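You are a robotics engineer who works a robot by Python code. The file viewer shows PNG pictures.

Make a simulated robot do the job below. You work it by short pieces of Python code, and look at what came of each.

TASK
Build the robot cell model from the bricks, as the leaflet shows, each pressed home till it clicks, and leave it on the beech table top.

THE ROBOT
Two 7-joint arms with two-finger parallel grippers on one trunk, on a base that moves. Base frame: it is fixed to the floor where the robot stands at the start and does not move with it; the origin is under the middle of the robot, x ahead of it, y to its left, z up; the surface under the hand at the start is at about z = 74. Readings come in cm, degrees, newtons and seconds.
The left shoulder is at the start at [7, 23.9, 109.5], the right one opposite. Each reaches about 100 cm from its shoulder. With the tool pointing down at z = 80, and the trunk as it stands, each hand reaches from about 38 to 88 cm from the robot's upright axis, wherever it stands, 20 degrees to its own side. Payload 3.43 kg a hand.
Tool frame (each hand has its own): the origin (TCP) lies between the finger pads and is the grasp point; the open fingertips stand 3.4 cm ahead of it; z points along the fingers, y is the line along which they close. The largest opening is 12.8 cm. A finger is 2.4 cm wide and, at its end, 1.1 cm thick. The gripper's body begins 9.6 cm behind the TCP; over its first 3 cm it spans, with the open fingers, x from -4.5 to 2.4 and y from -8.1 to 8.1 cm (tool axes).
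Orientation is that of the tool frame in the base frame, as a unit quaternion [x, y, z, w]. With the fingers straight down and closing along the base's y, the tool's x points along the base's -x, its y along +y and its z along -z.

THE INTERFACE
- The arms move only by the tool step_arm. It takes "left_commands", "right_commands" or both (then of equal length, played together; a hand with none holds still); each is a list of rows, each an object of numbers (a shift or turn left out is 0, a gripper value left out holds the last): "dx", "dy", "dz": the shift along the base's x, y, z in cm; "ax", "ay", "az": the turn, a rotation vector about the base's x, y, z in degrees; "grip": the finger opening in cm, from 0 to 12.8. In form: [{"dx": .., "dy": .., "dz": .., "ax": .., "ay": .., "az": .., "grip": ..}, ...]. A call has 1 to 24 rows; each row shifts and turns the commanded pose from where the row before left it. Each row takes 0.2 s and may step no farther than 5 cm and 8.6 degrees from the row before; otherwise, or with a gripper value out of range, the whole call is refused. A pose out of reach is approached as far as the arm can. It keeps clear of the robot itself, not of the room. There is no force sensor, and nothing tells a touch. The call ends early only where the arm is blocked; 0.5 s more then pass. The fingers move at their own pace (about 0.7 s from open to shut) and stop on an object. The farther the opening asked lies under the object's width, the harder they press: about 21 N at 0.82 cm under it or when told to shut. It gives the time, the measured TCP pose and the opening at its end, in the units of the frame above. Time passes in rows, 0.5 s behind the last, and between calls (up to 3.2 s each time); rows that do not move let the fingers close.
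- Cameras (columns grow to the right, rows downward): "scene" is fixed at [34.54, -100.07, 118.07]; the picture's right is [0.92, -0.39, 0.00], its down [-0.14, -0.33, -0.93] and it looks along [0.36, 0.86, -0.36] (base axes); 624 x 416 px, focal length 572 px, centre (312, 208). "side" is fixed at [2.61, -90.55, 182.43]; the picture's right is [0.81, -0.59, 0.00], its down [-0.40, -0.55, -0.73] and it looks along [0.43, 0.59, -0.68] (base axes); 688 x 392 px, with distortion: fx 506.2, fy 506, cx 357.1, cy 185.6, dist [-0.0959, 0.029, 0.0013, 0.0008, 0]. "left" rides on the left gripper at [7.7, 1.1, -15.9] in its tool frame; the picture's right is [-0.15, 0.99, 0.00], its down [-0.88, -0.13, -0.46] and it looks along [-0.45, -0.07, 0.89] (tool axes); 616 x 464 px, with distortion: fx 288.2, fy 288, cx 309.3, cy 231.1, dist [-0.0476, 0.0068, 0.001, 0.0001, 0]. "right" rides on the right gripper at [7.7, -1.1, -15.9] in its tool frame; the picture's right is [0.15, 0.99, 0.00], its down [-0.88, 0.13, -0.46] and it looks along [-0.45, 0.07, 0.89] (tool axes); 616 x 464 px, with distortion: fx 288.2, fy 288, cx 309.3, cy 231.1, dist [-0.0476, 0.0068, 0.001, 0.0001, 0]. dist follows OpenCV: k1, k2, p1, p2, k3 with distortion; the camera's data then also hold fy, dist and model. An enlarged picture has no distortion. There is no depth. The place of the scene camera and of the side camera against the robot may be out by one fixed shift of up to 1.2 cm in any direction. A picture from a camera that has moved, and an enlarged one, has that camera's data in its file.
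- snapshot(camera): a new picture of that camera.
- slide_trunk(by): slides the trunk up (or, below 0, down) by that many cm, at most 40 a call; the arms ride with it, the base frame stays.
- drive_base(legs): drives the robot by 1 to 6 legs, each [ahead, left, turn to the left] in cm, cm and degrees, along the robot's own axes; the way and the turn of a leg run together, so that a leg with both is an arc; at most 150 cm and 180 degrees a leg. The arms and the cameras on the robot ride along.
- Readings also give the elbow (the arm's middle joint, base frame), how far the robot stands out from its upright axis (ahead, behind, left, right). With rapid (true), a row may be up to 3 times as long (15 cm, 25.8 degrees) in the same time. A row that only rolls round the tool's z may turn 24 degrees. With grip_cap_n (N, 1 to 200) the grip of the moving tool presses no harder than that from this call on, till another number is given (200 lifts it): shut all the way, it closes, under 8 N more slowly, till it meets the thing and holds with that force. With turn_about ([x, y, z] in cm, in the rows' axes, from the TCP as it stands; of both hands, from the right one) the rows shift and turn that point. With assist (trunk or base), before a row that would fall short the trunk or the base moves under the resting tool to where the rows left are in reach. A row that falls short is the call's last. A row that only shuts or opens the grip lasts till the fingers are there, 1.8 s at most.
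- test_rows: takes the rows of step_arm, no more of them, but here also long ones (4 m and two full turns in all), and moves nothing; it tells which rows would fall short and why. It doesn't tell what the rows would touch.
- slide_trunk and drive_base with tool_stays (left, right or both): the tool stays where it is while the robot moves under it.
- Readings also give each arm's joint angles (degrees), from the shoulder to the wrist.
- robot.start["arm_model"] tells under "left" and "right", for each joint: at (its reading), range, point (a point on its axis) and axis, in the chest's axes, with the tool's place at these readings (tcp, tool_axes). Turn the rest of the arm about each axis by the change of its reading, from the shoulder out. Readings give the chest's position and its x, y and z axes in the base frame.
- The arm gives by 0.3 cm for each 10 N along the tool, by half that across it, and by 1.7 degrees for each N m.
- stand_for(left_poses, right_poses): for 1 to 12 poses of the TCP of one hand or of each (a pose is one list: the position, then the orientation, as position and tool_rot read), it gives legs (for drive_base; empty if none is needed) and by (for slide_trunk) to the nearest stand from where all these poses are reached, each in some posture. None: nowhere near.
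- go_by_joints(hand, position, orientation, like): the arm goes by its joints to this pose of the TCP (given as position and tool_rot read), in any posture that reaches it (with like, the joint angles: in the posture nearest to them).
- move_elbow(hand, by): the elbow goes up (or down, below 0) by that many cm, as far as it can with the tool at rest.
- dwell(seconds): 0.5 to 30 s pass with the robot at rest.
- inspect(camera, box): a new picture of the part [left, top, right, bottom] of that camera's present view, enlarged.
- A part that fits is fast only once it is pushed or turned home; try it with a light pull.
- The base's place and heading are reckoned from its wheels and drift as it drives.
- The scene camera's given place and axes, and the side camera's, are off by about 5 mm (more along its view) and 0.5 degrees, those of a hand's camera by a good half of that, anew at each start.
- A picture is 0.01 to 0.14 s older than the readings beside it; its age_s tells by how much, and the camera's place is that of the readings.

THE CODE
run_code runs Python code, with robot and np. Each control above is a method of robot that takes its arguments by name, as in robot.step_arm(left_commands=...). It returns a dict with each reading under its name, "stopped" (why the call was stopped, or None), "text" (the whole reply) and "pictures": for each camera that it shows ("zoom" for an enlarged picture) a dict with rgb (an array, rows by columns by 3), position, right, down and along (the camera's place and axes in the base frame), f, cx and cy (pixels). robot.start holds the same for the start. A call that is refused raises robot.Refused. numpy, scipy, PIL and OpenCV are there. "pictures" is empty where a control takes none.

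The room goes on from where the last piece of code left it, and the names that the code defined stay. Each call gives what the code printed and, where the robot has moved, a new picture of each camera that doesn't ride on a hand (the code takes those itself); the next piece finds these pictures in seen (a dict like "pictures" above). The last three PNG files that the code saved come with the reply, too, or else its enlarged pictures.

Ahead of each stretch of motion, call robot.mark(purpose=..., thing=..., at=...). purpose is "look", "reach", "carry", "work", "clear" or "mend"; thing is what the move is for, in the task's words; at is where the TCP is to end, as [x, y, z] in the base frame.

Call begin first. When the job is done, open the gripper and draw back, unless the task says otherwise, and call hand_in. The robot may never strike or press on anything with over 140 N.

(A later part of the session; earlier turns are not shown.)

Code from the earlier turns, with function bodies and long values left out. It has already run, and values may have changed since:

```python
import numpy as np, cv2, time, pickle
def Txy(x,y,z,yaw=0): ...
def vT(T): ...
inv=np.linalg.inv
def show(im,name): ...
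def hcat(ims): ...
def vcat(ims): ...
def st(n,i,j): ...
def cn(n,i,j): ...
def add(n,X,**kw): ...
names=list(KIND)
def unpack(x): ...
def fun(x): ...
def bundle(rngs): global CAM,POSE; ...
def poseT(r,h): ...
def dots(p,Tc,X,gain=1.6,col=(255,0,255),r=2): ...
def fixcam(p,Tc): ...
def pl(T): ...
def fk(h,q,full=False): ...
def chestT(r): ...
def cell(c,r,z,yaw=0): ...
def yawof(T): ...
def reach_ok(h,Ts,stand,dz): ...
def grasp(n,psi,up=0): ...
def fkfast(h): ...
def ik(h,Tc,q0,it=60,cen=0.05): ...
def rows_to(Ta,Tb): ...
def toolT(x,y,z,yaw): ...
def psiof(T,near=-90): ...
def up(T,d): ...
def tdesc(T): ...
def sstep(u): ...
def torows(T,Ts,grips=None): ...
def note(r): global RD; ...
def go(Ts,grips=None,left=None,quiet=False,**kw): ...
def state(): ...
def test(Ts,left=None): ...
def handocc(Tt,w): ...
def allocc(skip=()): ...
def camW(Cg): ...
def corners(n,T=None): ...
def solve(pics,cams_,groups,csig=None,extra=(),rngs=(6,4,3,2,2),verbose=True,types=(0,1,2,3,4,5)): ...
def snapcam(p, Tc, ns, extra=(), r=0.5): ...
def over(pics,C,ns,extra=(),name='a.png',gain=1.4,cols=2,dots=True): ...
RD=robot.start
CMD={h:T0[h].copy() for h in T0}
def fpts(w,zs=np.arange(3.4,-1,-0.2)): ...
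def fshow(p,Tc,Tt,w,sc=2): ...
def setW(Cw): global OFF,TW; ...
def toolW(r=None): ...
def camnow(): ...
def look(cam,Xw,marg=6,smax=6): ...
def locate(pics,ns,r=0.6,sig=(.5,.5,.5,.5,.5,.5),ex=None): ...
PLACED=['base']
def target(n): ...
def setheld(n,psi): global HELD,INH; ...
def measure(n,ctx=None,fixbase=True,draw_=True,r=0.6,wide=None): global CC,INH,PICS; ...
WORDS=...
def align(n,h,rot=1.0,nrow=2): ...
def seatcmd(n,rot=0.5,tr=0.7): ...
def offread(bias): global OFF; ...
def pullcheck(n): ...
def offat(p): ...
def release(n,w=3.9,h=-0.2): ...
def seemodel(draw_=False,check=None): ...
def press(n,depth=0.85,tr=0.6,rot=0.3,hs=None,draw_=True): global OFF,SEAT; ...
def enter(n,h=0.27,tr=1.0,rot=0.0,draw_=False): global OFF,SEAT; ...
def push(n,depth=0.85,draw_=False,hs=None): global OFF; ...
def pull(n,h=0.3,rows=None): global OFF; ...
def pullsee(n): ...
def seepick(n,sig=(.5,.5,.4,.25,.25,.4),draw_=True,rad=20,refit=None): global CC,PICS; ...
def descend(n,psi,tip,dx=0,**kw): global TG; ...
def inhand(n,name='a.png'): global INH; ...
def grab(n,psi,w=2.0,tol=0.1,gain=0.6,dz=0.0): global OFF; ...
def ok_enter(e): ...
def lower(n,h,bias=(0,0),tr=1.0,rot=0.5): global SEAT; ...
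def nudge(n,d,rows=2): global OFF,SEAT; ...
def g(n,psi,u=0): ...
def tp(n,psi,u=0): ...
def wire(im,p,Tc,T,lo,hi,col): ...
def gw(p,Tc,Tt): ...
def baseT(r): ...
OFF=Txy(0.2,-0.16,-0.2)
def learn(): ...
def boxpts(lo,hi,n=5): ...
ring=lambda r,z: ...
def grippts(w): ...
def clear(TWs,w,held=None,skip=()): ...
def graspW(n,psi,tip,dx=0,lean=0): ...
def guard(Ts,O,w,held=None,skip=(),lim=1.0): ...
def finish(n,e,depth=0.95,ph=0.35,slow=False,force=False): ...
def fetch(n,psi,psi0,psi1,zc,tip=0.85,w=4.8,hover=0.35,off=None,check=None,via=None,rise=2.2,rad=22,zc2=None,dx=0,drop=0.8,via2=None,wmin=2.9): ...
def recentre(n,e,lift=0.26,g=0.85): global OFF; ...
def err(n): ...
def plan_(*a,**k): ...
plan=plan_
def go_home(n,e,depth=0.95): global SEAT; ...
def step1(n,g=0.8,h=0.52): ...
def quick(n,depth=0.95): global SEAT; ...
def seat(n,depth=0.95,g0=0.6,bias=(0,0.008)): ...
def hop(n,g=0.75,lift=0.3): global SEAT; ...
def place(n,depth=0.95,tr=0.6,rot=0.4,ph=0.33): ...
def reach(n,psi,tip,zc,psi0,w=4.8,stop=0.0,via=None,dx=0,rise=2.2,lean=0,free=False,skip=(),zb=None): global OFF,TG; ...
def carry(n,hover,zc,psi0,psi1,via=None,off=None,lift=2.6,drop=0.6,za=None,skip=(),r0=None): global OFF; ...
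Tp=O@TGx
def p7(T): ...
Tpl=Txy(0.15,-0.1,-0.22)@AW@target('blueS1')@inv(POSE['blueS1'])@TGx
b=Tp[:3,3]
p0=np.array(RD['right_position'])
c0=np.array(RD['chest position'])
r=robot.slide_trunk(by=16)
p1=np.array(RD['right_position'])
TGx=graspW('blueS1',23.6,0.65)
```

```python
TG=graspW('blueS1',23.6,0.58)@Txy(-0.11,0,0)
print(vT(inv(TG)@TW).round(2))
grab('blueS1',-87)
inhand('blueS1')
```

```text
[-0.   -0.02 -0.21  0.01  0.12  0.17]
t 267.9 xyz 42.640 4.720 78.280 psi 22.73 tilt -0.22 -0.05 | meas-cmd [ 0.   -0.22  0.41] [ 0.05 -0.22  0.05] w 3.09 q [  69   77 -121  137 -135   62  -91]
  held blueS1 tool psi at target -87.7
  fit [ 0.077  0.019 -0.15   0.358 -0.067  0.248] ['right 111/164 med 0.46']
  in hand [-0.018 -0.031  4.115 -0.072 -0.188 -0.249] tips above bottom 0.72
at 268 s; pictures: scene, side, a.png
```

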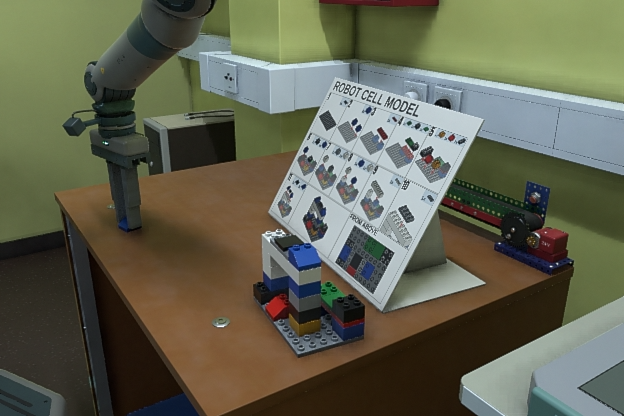

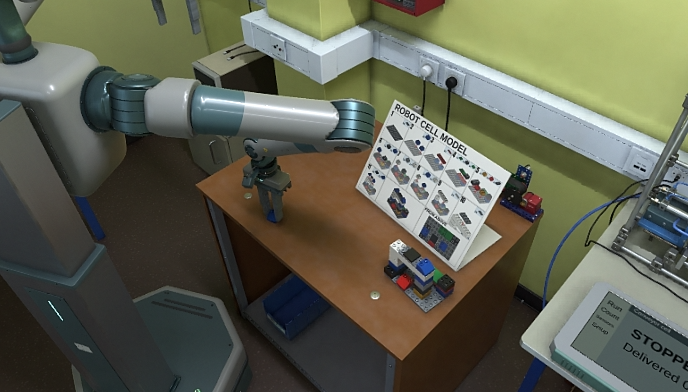

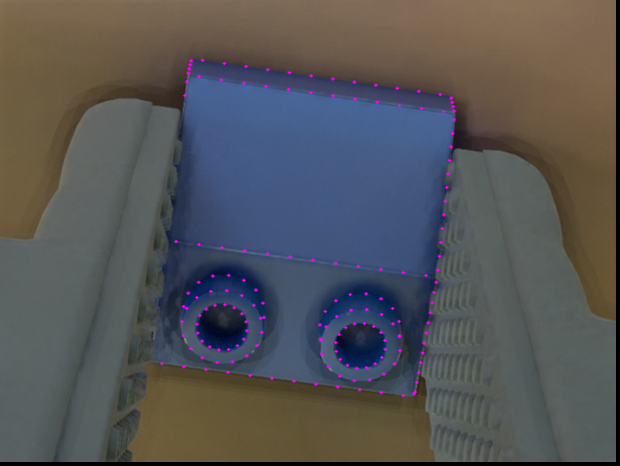

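```python
a=CMD['right'][:3,3].copy();c=target('blueS1')[:3,3]
carry('blueS1',0.8,93.0,23.6,-87,via=[np.r_[0.5*(a[:2]+c[:2]),92.0]],off=np.array([0.2,0.03,-0.2]),drop=0.9,za=a[2]+5,r0=2.6,skip=['greyP'])
e=measure('blueS1')
```

```text
rows 20 {'duct': 50.37, 'leaf': 13.87, 'parts': (0.83, 'white8')}
  before the last rows {'duct': 50.37, 'leaf': 16.79, 'parts': (4.22, 'white8')}
t 272.5 xyz 58.840 -31.480 89.790 psi -88.70 tilt 0.24 0.25 | meas-cmd [-0.01 -0.08  0.36] [-0.43  0.16  0.11] w 3.09 q [  89  118 -108   98  -93   71  -72]
  fit [ 0.004  0.     0.     0.     0.    -0.035] ['scene 2384/2886 med 0.43', 'scene 376/498 med 0.55']
  base moved [ 0.001 -0.003  0.     0.     0.    -0.035]
  fit [-0.03  -0.032 -0.121 -0.233  0.093  0.089] ['right 1067/1340 med 0.37', 'right 297/410 med 0.43']
  tool in W xyz 59.482 -30.600 89.720 psi -87.95 tilt -0.09 0.02 | cmd-W [-0.634 -0.796 -0.286] [ 0.21  0.16 -0.86] | read-W [-0.64 -0.88  0.07]
  fit [ 0.02   0.01  -0.075 -0.152  0.739  0.004] ['right 113/146 med 0.48', 'scene 117/144 med 0.37']
  part vs target (plate axes) [-0.044  0.206  1.241  0.526 -0.004  0.002]
at 273 s; pictures: scene, side, a.png
```

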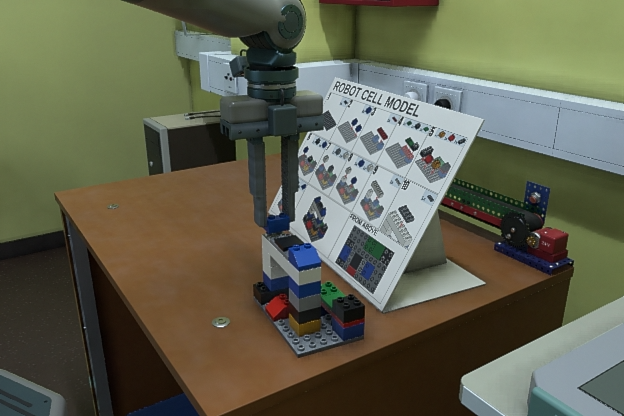

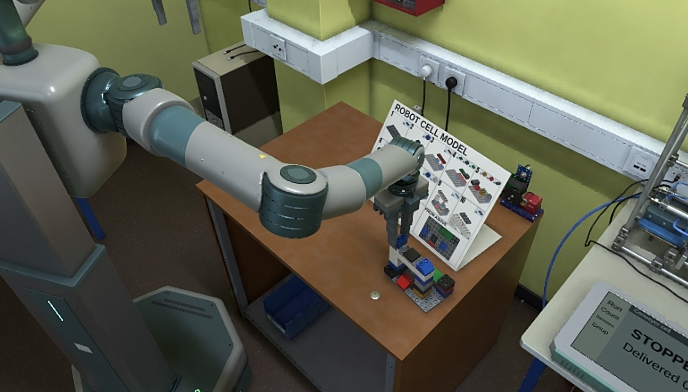

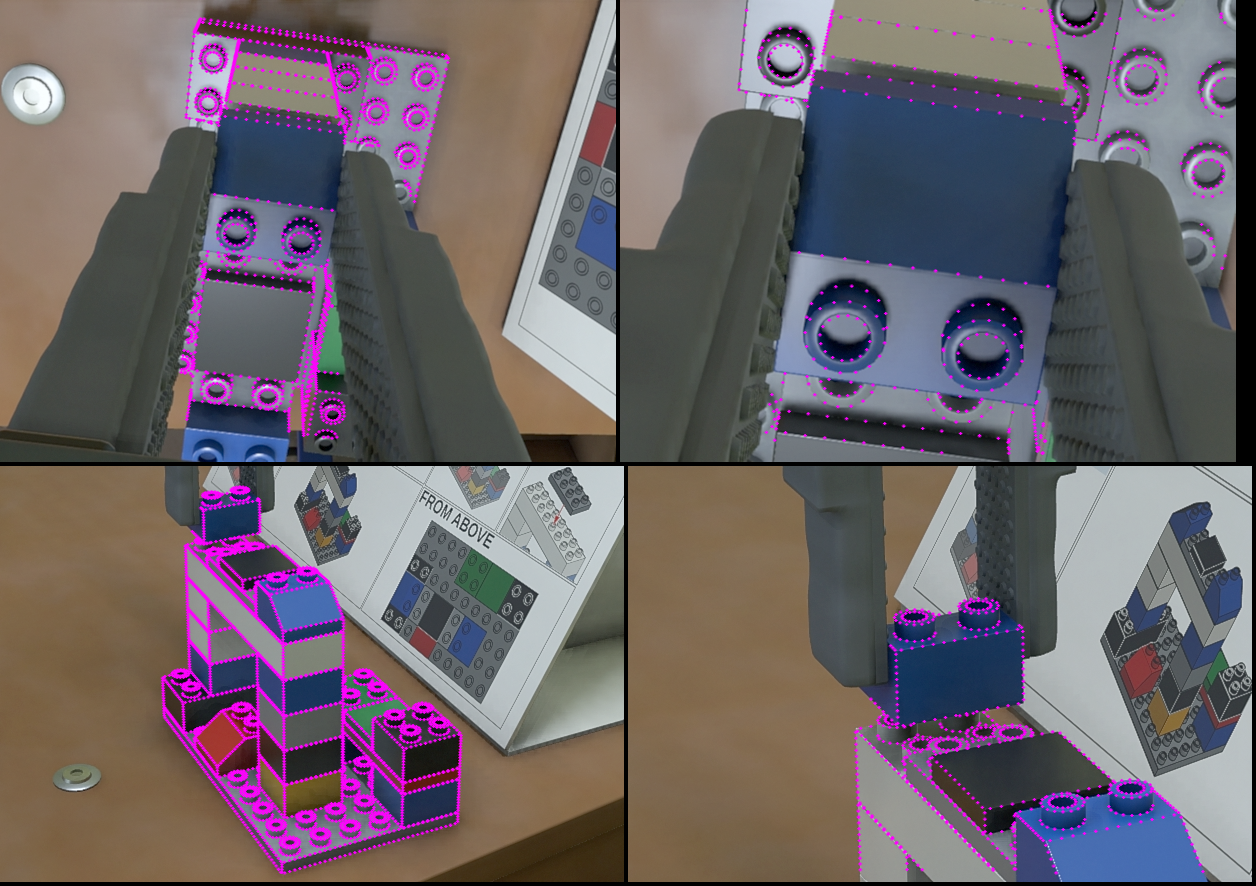

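```python
e=lower('blueS1',0.56,bias=(0,0.0),tr=0.58)
```

```text
t 273.5 xyz 59.020 -31.640 89.110 psi -88.70 tilt 0.24 0.08 | meas-cmd [ 0.15 -0.15  0.36] [-0.01  0.17  0.11] w 3.09 q [  89  117 -110   98  -93   70  -72]
  fit [0.007 0.006 0.    0.    0.    0.005] ['scene 2376/2818 med 0.44', 'scene 366/456 med 0.52']
  base moved [-0.003 -0.003  0.     0.     0.     0.005]
  fit [-0.026  0.029  0.038  0.256  0.074  0.003] ['right 1012/1264 med 0.38', 'right 260/370 med 0.42']
  tool in W xyz 59.607 -30.803 89.026 psi -87.92 tilt -0.11 0.02 | cmd-W [-0.735 -0.688 -0.274] [-0.06  0.18 -0.89] | read-W [-0.59 -0.84  0.08]
  fit [-0.007 -0.002  0.025 -0.037  0.025 -0.063] ['right 117/147 med 0.49', 'scene 109/131 med 0.41']
  part vs target (plate axes) [ 0.076  0.009  0.573  0.551  0.005 -0.035]
  asked [ 0.025 -0.095 -0.682] got [ 0.125 -0.203 -0.694]
at 274 s; pictures: scene, side, a.png
```

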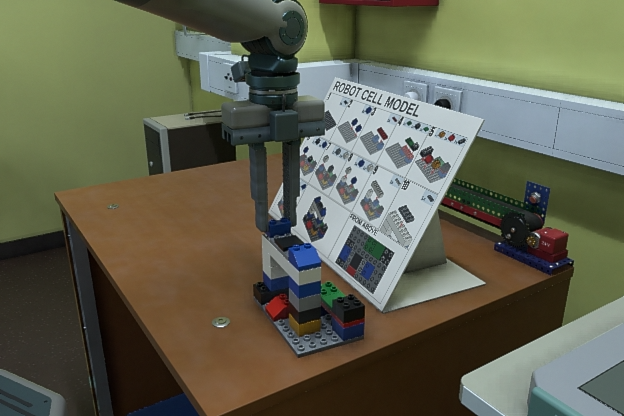

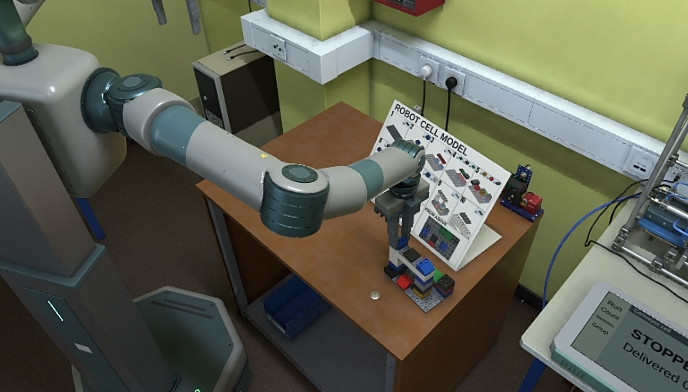

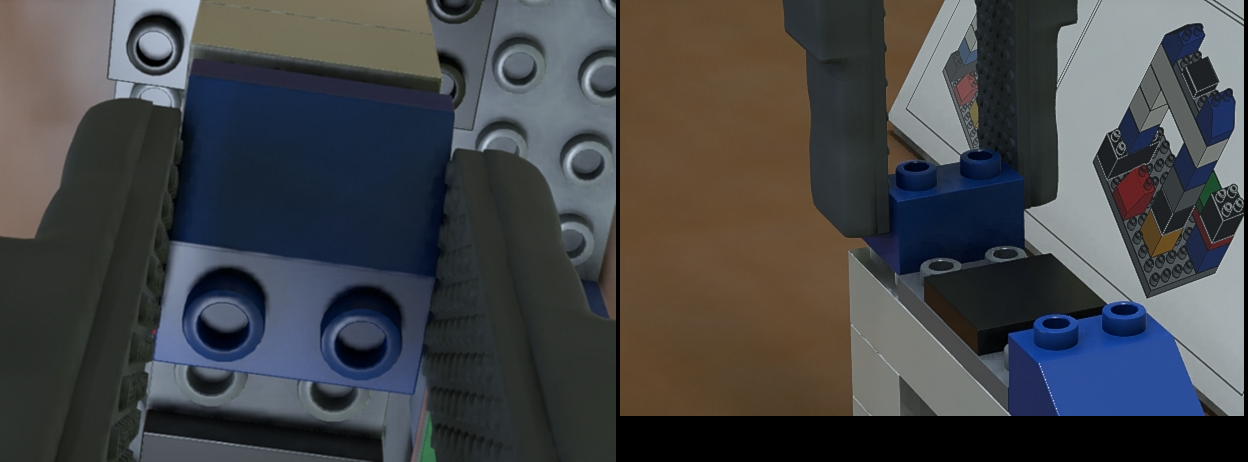

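```python
ok=place('blueS1',depth=0.95,tr=0.7);print('OK',ok)
```

```text
t 274.4 xyz 58.860 -31.450 88.940 psi -88.70 tilt 0.32 0.65 | meas-cmd [0.04 0.03 0.5 ] [-0.36  0.25  0.1 ] w 3.09 q [  89  117 -110   98  -93   70  -72]
  fit [ 0.002 -0.015  0.     0.     0.     0.096] ['scene 2378/2805 med 0.45', 'scene 351/451 med 0.52']
  base moved [-0.013 -0.028  0.     0.     0.     0.096]
  fit [ 0.008 -0.012 -0.147 -0.163 -0.211 -0.143] ['right 1069/1335 med 0.37', 'right 288/403 med 0.47']
  tool in W xyz 59.522 -30.795 88.835 psi -87.88 tilt 0.09 0.45 | cmd-W [-0.705 -0.689 -0.395] [ 0.15 -0.04 -0.92] | read-W [-0.66 -0.65  0.11]
  fit [ 0.001 -0.003 -0.012 -0.149  0.016 -0.084] ['right 121/147 med 0.49', 'scene 109/129 med 0.36']
  part vs target (plate axes) [-0.005  0.02   0.37   0.148  0.378 -0.171]
  asked [-0.056  0.008 -0.313] got [-0.086  0.008 -0.191]
t 275.5 xyz 58.860 -31.550 88.420 psi -88.70 tilt 0.16 0.49 | meas-cmd [ 0.04 -0.07  1.19] [-0.19  0.09  0.1 ] w 3.09 q [  89  116 -111   97  -93   69  -72]
  fit [ 0.017  0.014  0.     0.     0.    -0.005] ['scene 2339/2800 med 0.45', 'scene 362/455 med 0.50']
  base moved [ 0.    -0.002  0.     0.     0.    -0.005]
  fit [ 0.027 -0.005  0.05   0.192 -0.325  0.014] ['right 1057/1309 med 0.38', 'right 274/381 med 0.44']
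  tool in W xyz 59.520 -30.801 88.475 psi -87.87 tilt 0.02 0.44 | cmd-W [-0.703 -0.683 -1.246] [ 0.15  0.04 -0.93] | read-W [-0.66 -0.75 -0.05]
  fit [-0.005 -0.003 -0.004 -0.083  0.455 -0.005] ['right 118/147 med 0.46', 'scene 104/128 med 0.32']
  part vs target (plate axes) [-0.006  0.022  0.007  0.604  0.39  -0.163]
  slip [-0.01 -0.   -0.   -0.08  0.46 -0.01]
t 276.6 xyz 58.800 -31.620 88.890 psi -88.70 tilt 0.48 0.33 | meas-cmd [-0.02 -0.14  0.38] [-0.03  0.42  0.1 ] w 3.09 q [  88  117 -109   98  -92   70  -72]
  fit [-0.     0.     0.012 -0.026  0.009 -0.004] ['scene 106/133 med 0.37']
  PULL: model lifted under the part by 0.323, part above its seat 0.012 [-0.04 -0.09  0.32 -0.36  0.36 -0.01]
OK True
at 277 s; pictures: scene, side, a.png, b.png
```

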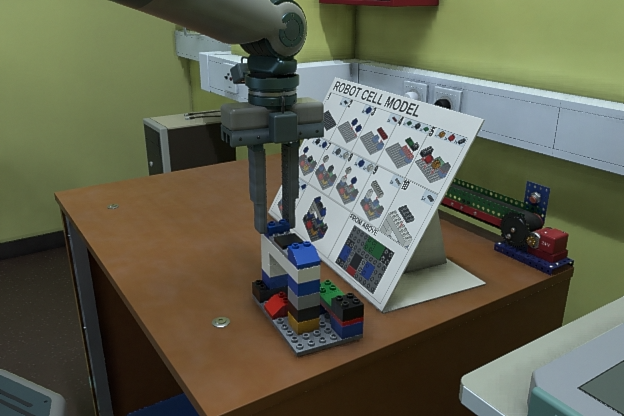

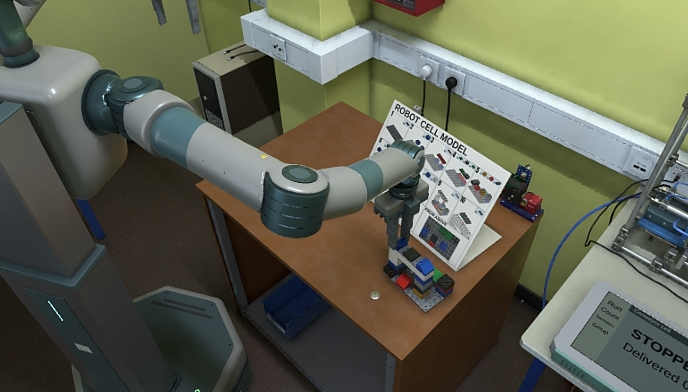

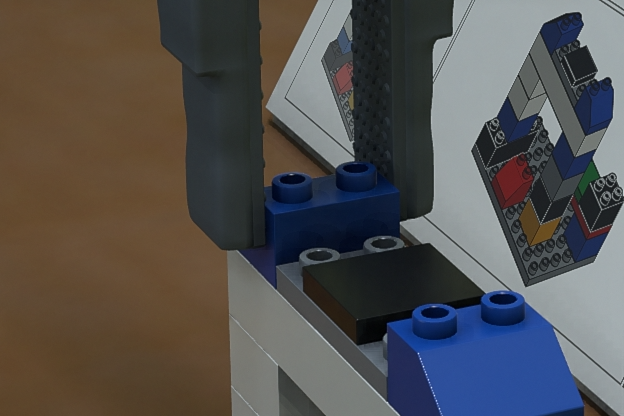

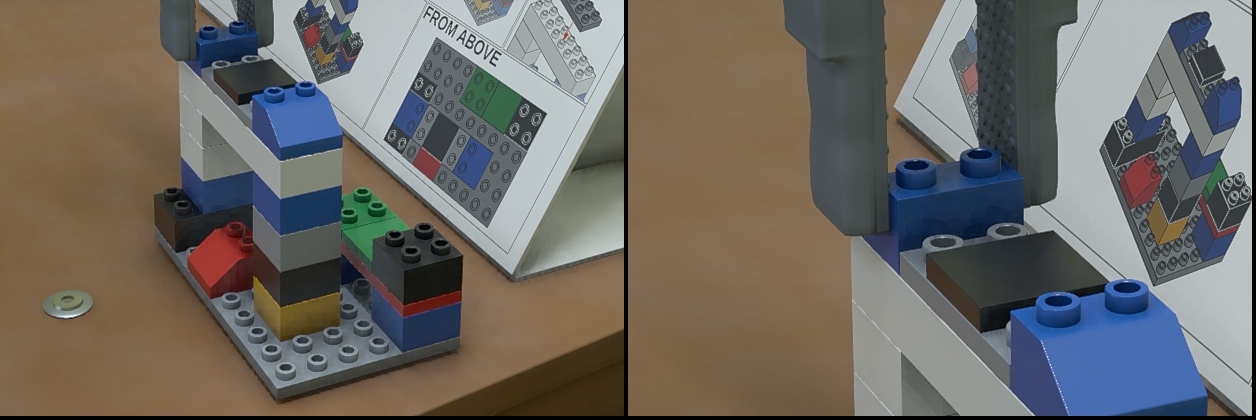

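```python
release('blueS1',w=4.2,h=-0.15)
A=CMD['right'].copy();a=A[:3,3]
B=Txy(-5,1,15)@A
Ts=plan(A,B,via=[np.r_[a[:2],a[2]+8]],rad=[(4.5,6)],turn=(3,1),near=(-88,-88))
guard(Ts[2:],OFF,4.2,skip=['blueS1'])
robot.mark(purpose='clear',thing='finished robot cell model',at=[float(v) for v in B[:3,3]])
z=[T[2,3]-a[2] for T in Ts];print(np.round(z,1))
go(Ts,grips=[None if h<3 else 9.0 for h in z])
seemodel(draw_=True,check='blueS1')
```

```text
rows 6 {'duct': 68.67, 'leaf': 15.41, 'parts': (4.75, 'greyP')}
[ 0.9  2.6  5.1  8.3 11.2 13.1 14.4 15. ]
t 279.3 xyz 53.960 -30.760 103.190 psi -88.70 tilt 0.07 0.73 | meas-cmd [ 0.14 -0.28  0.16] [-0.43  0.01  0.1 ] w 8.98 q [ 86 127 -86 110 -88  90 -69]
  base moved [-0.084 -0.009 -0.115] xyz 61.279 -37.222 74.048 yaw 2.28 tilt(nx,ny) -0.00 0.00
  fit [ 0.     0.001 -0.005 -0.178 -0.202 -0.013] ['scene 157/169 med 0.35', 'scene 158/169 med 0.36']
at 279 s; pictures: scene, side, c.png
```

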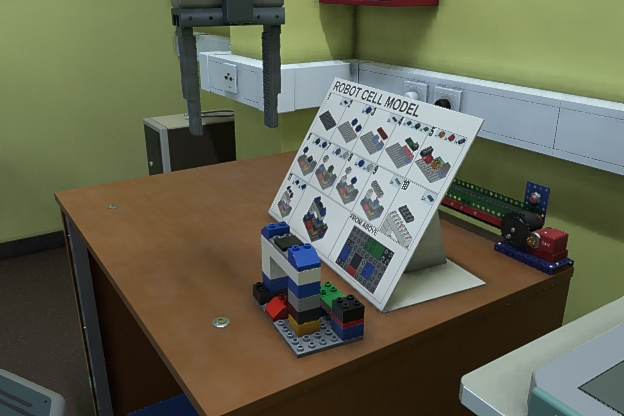

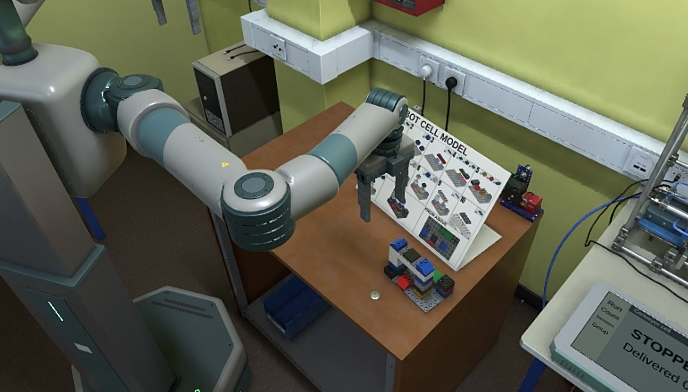

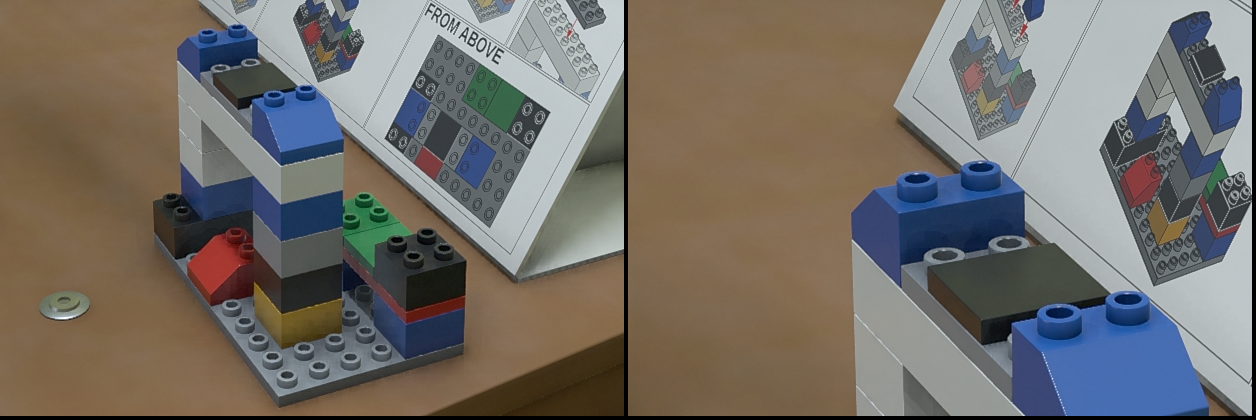

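```python
allc=np.vstack([corners(m) for m in PLACED])
p1=look('right',allc,marg=6);p2=look('side',allc,marg=4,smax=6);p3=look('scene',allc,marg=4,smax=6)
show(hcat([p1['rgb'],p2['rgb'],p3['rgb']]),'a.png')
z1=robot.inspect(camera='scene',box=[268,130,424,234])['pictures']['zoom']['rgb']
z2=robot.inspect(camera='scene',box=[325,215,445,295])['pictures']['zoom']['rgb']
z3=robot.inspect(camera='scene',box=[268,182,372,251])['pictures']['zoom']['rgb']
z4=robot.inspect(camera='scene',box=[350,105,480,192])['pictures']['zoom']['rgb']
show(vcat([hcat([z1,z4]),hcat([z3,z2])]),'b.png')
s=robot.snapshot(camera='right')['pictures']['right']['rgb'];s2=robot.snapshot(camera='left')['pictures']['left']['rgb']
show(hcat([s,s2]),'c.png')
print(PLACED,len(PLACED),[n for n in names if n not in PLACED])
```

```text
['base', 'blueA', 'blueB', 'redP', 'greenP', 'greenT', 'blackA', 'redS', 'yellow', 'black4', 'blackB', 'blueC', 'grey', 'whiteA', 'blueD', 'whiteB', 'white8', 'greyP', 'blackT', 'blueS2', 'blueS1'] 21 []
at 279 s; pictures: a.png, b.png, c.png
```

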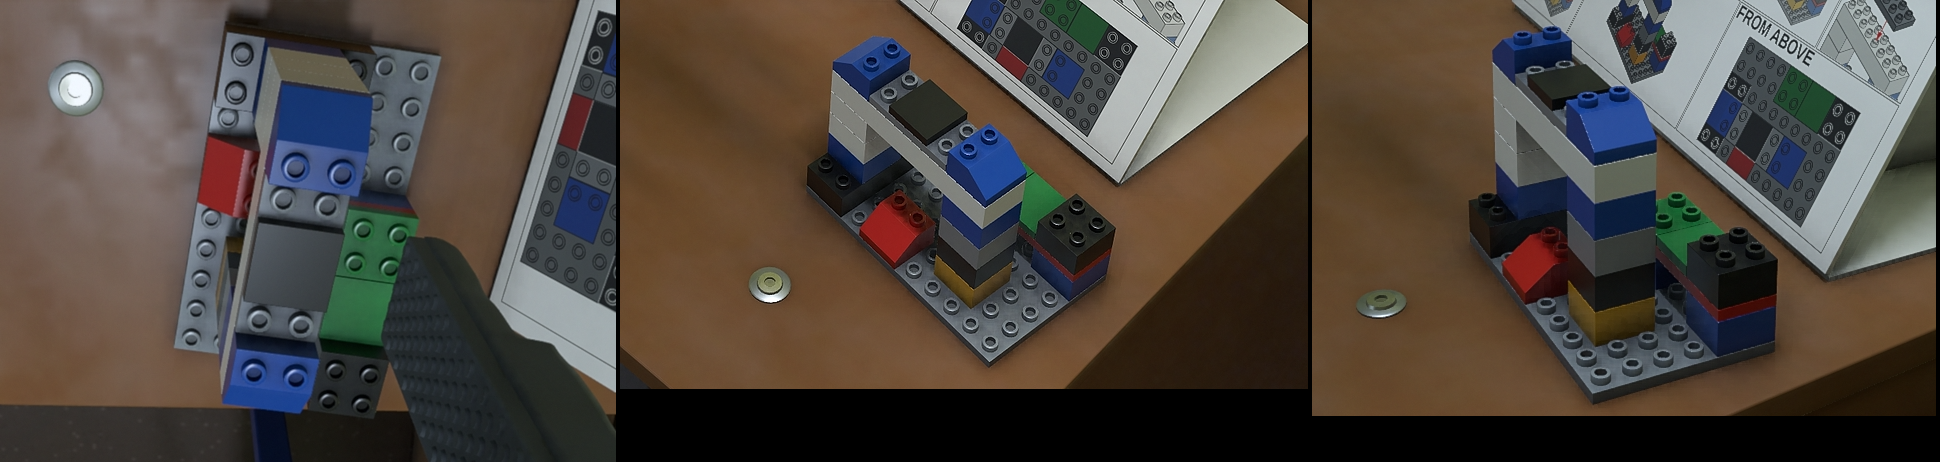

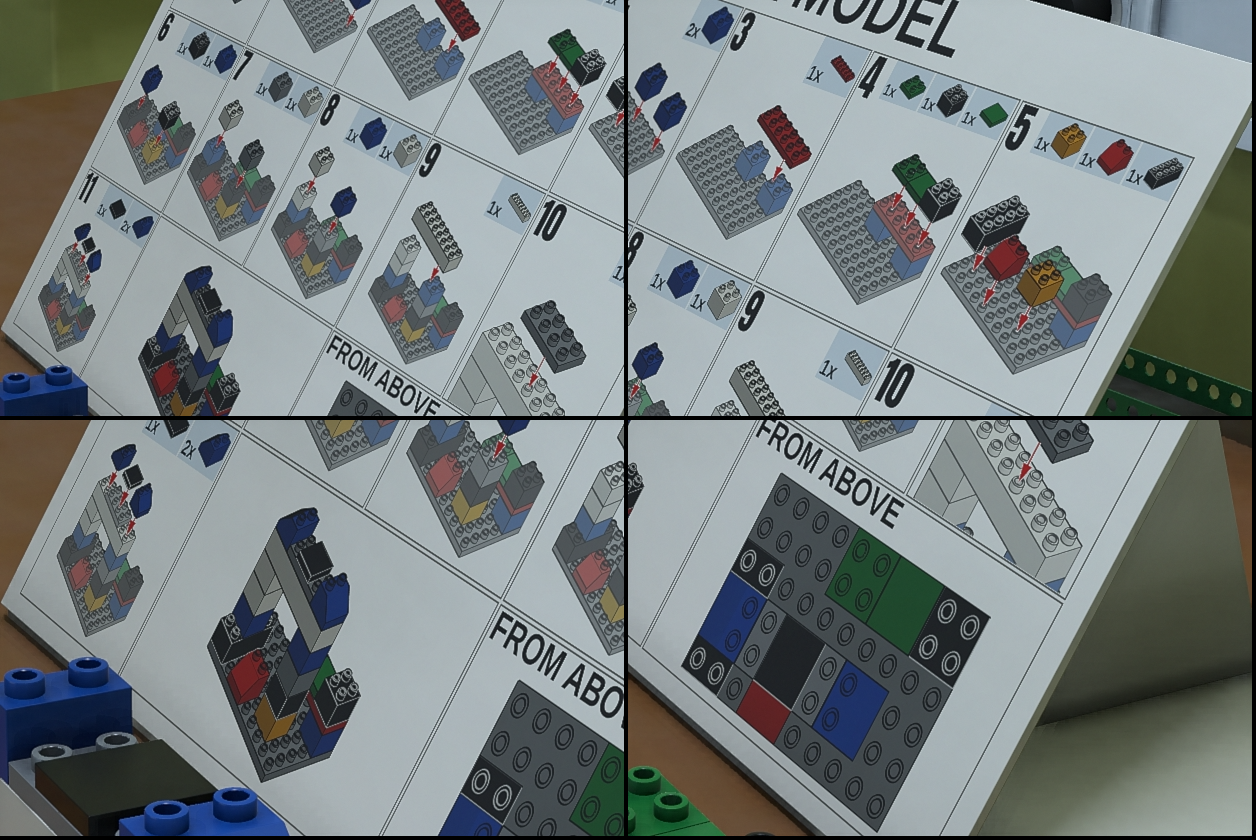

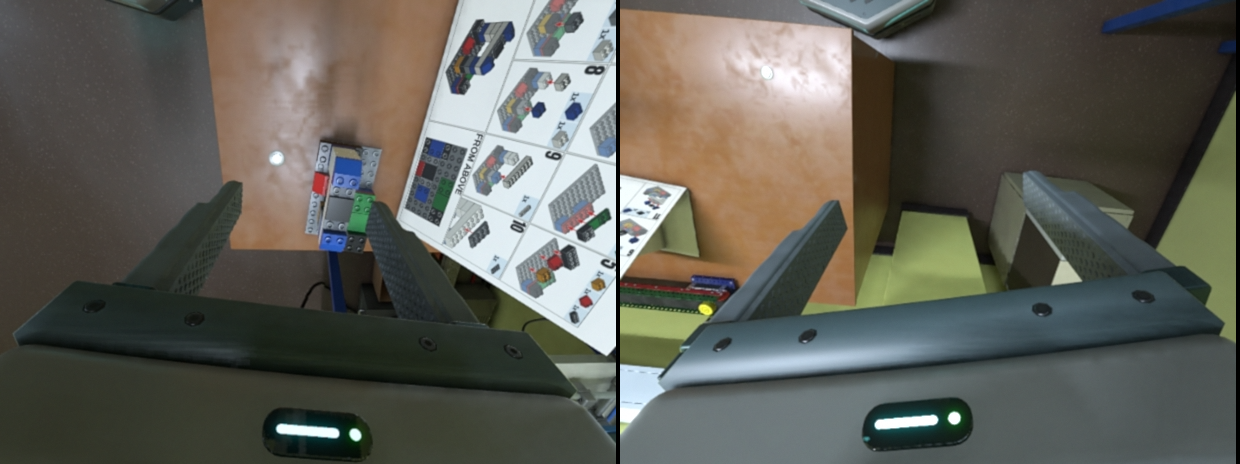

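Request:
hand_in()

```text
Handed in.
```

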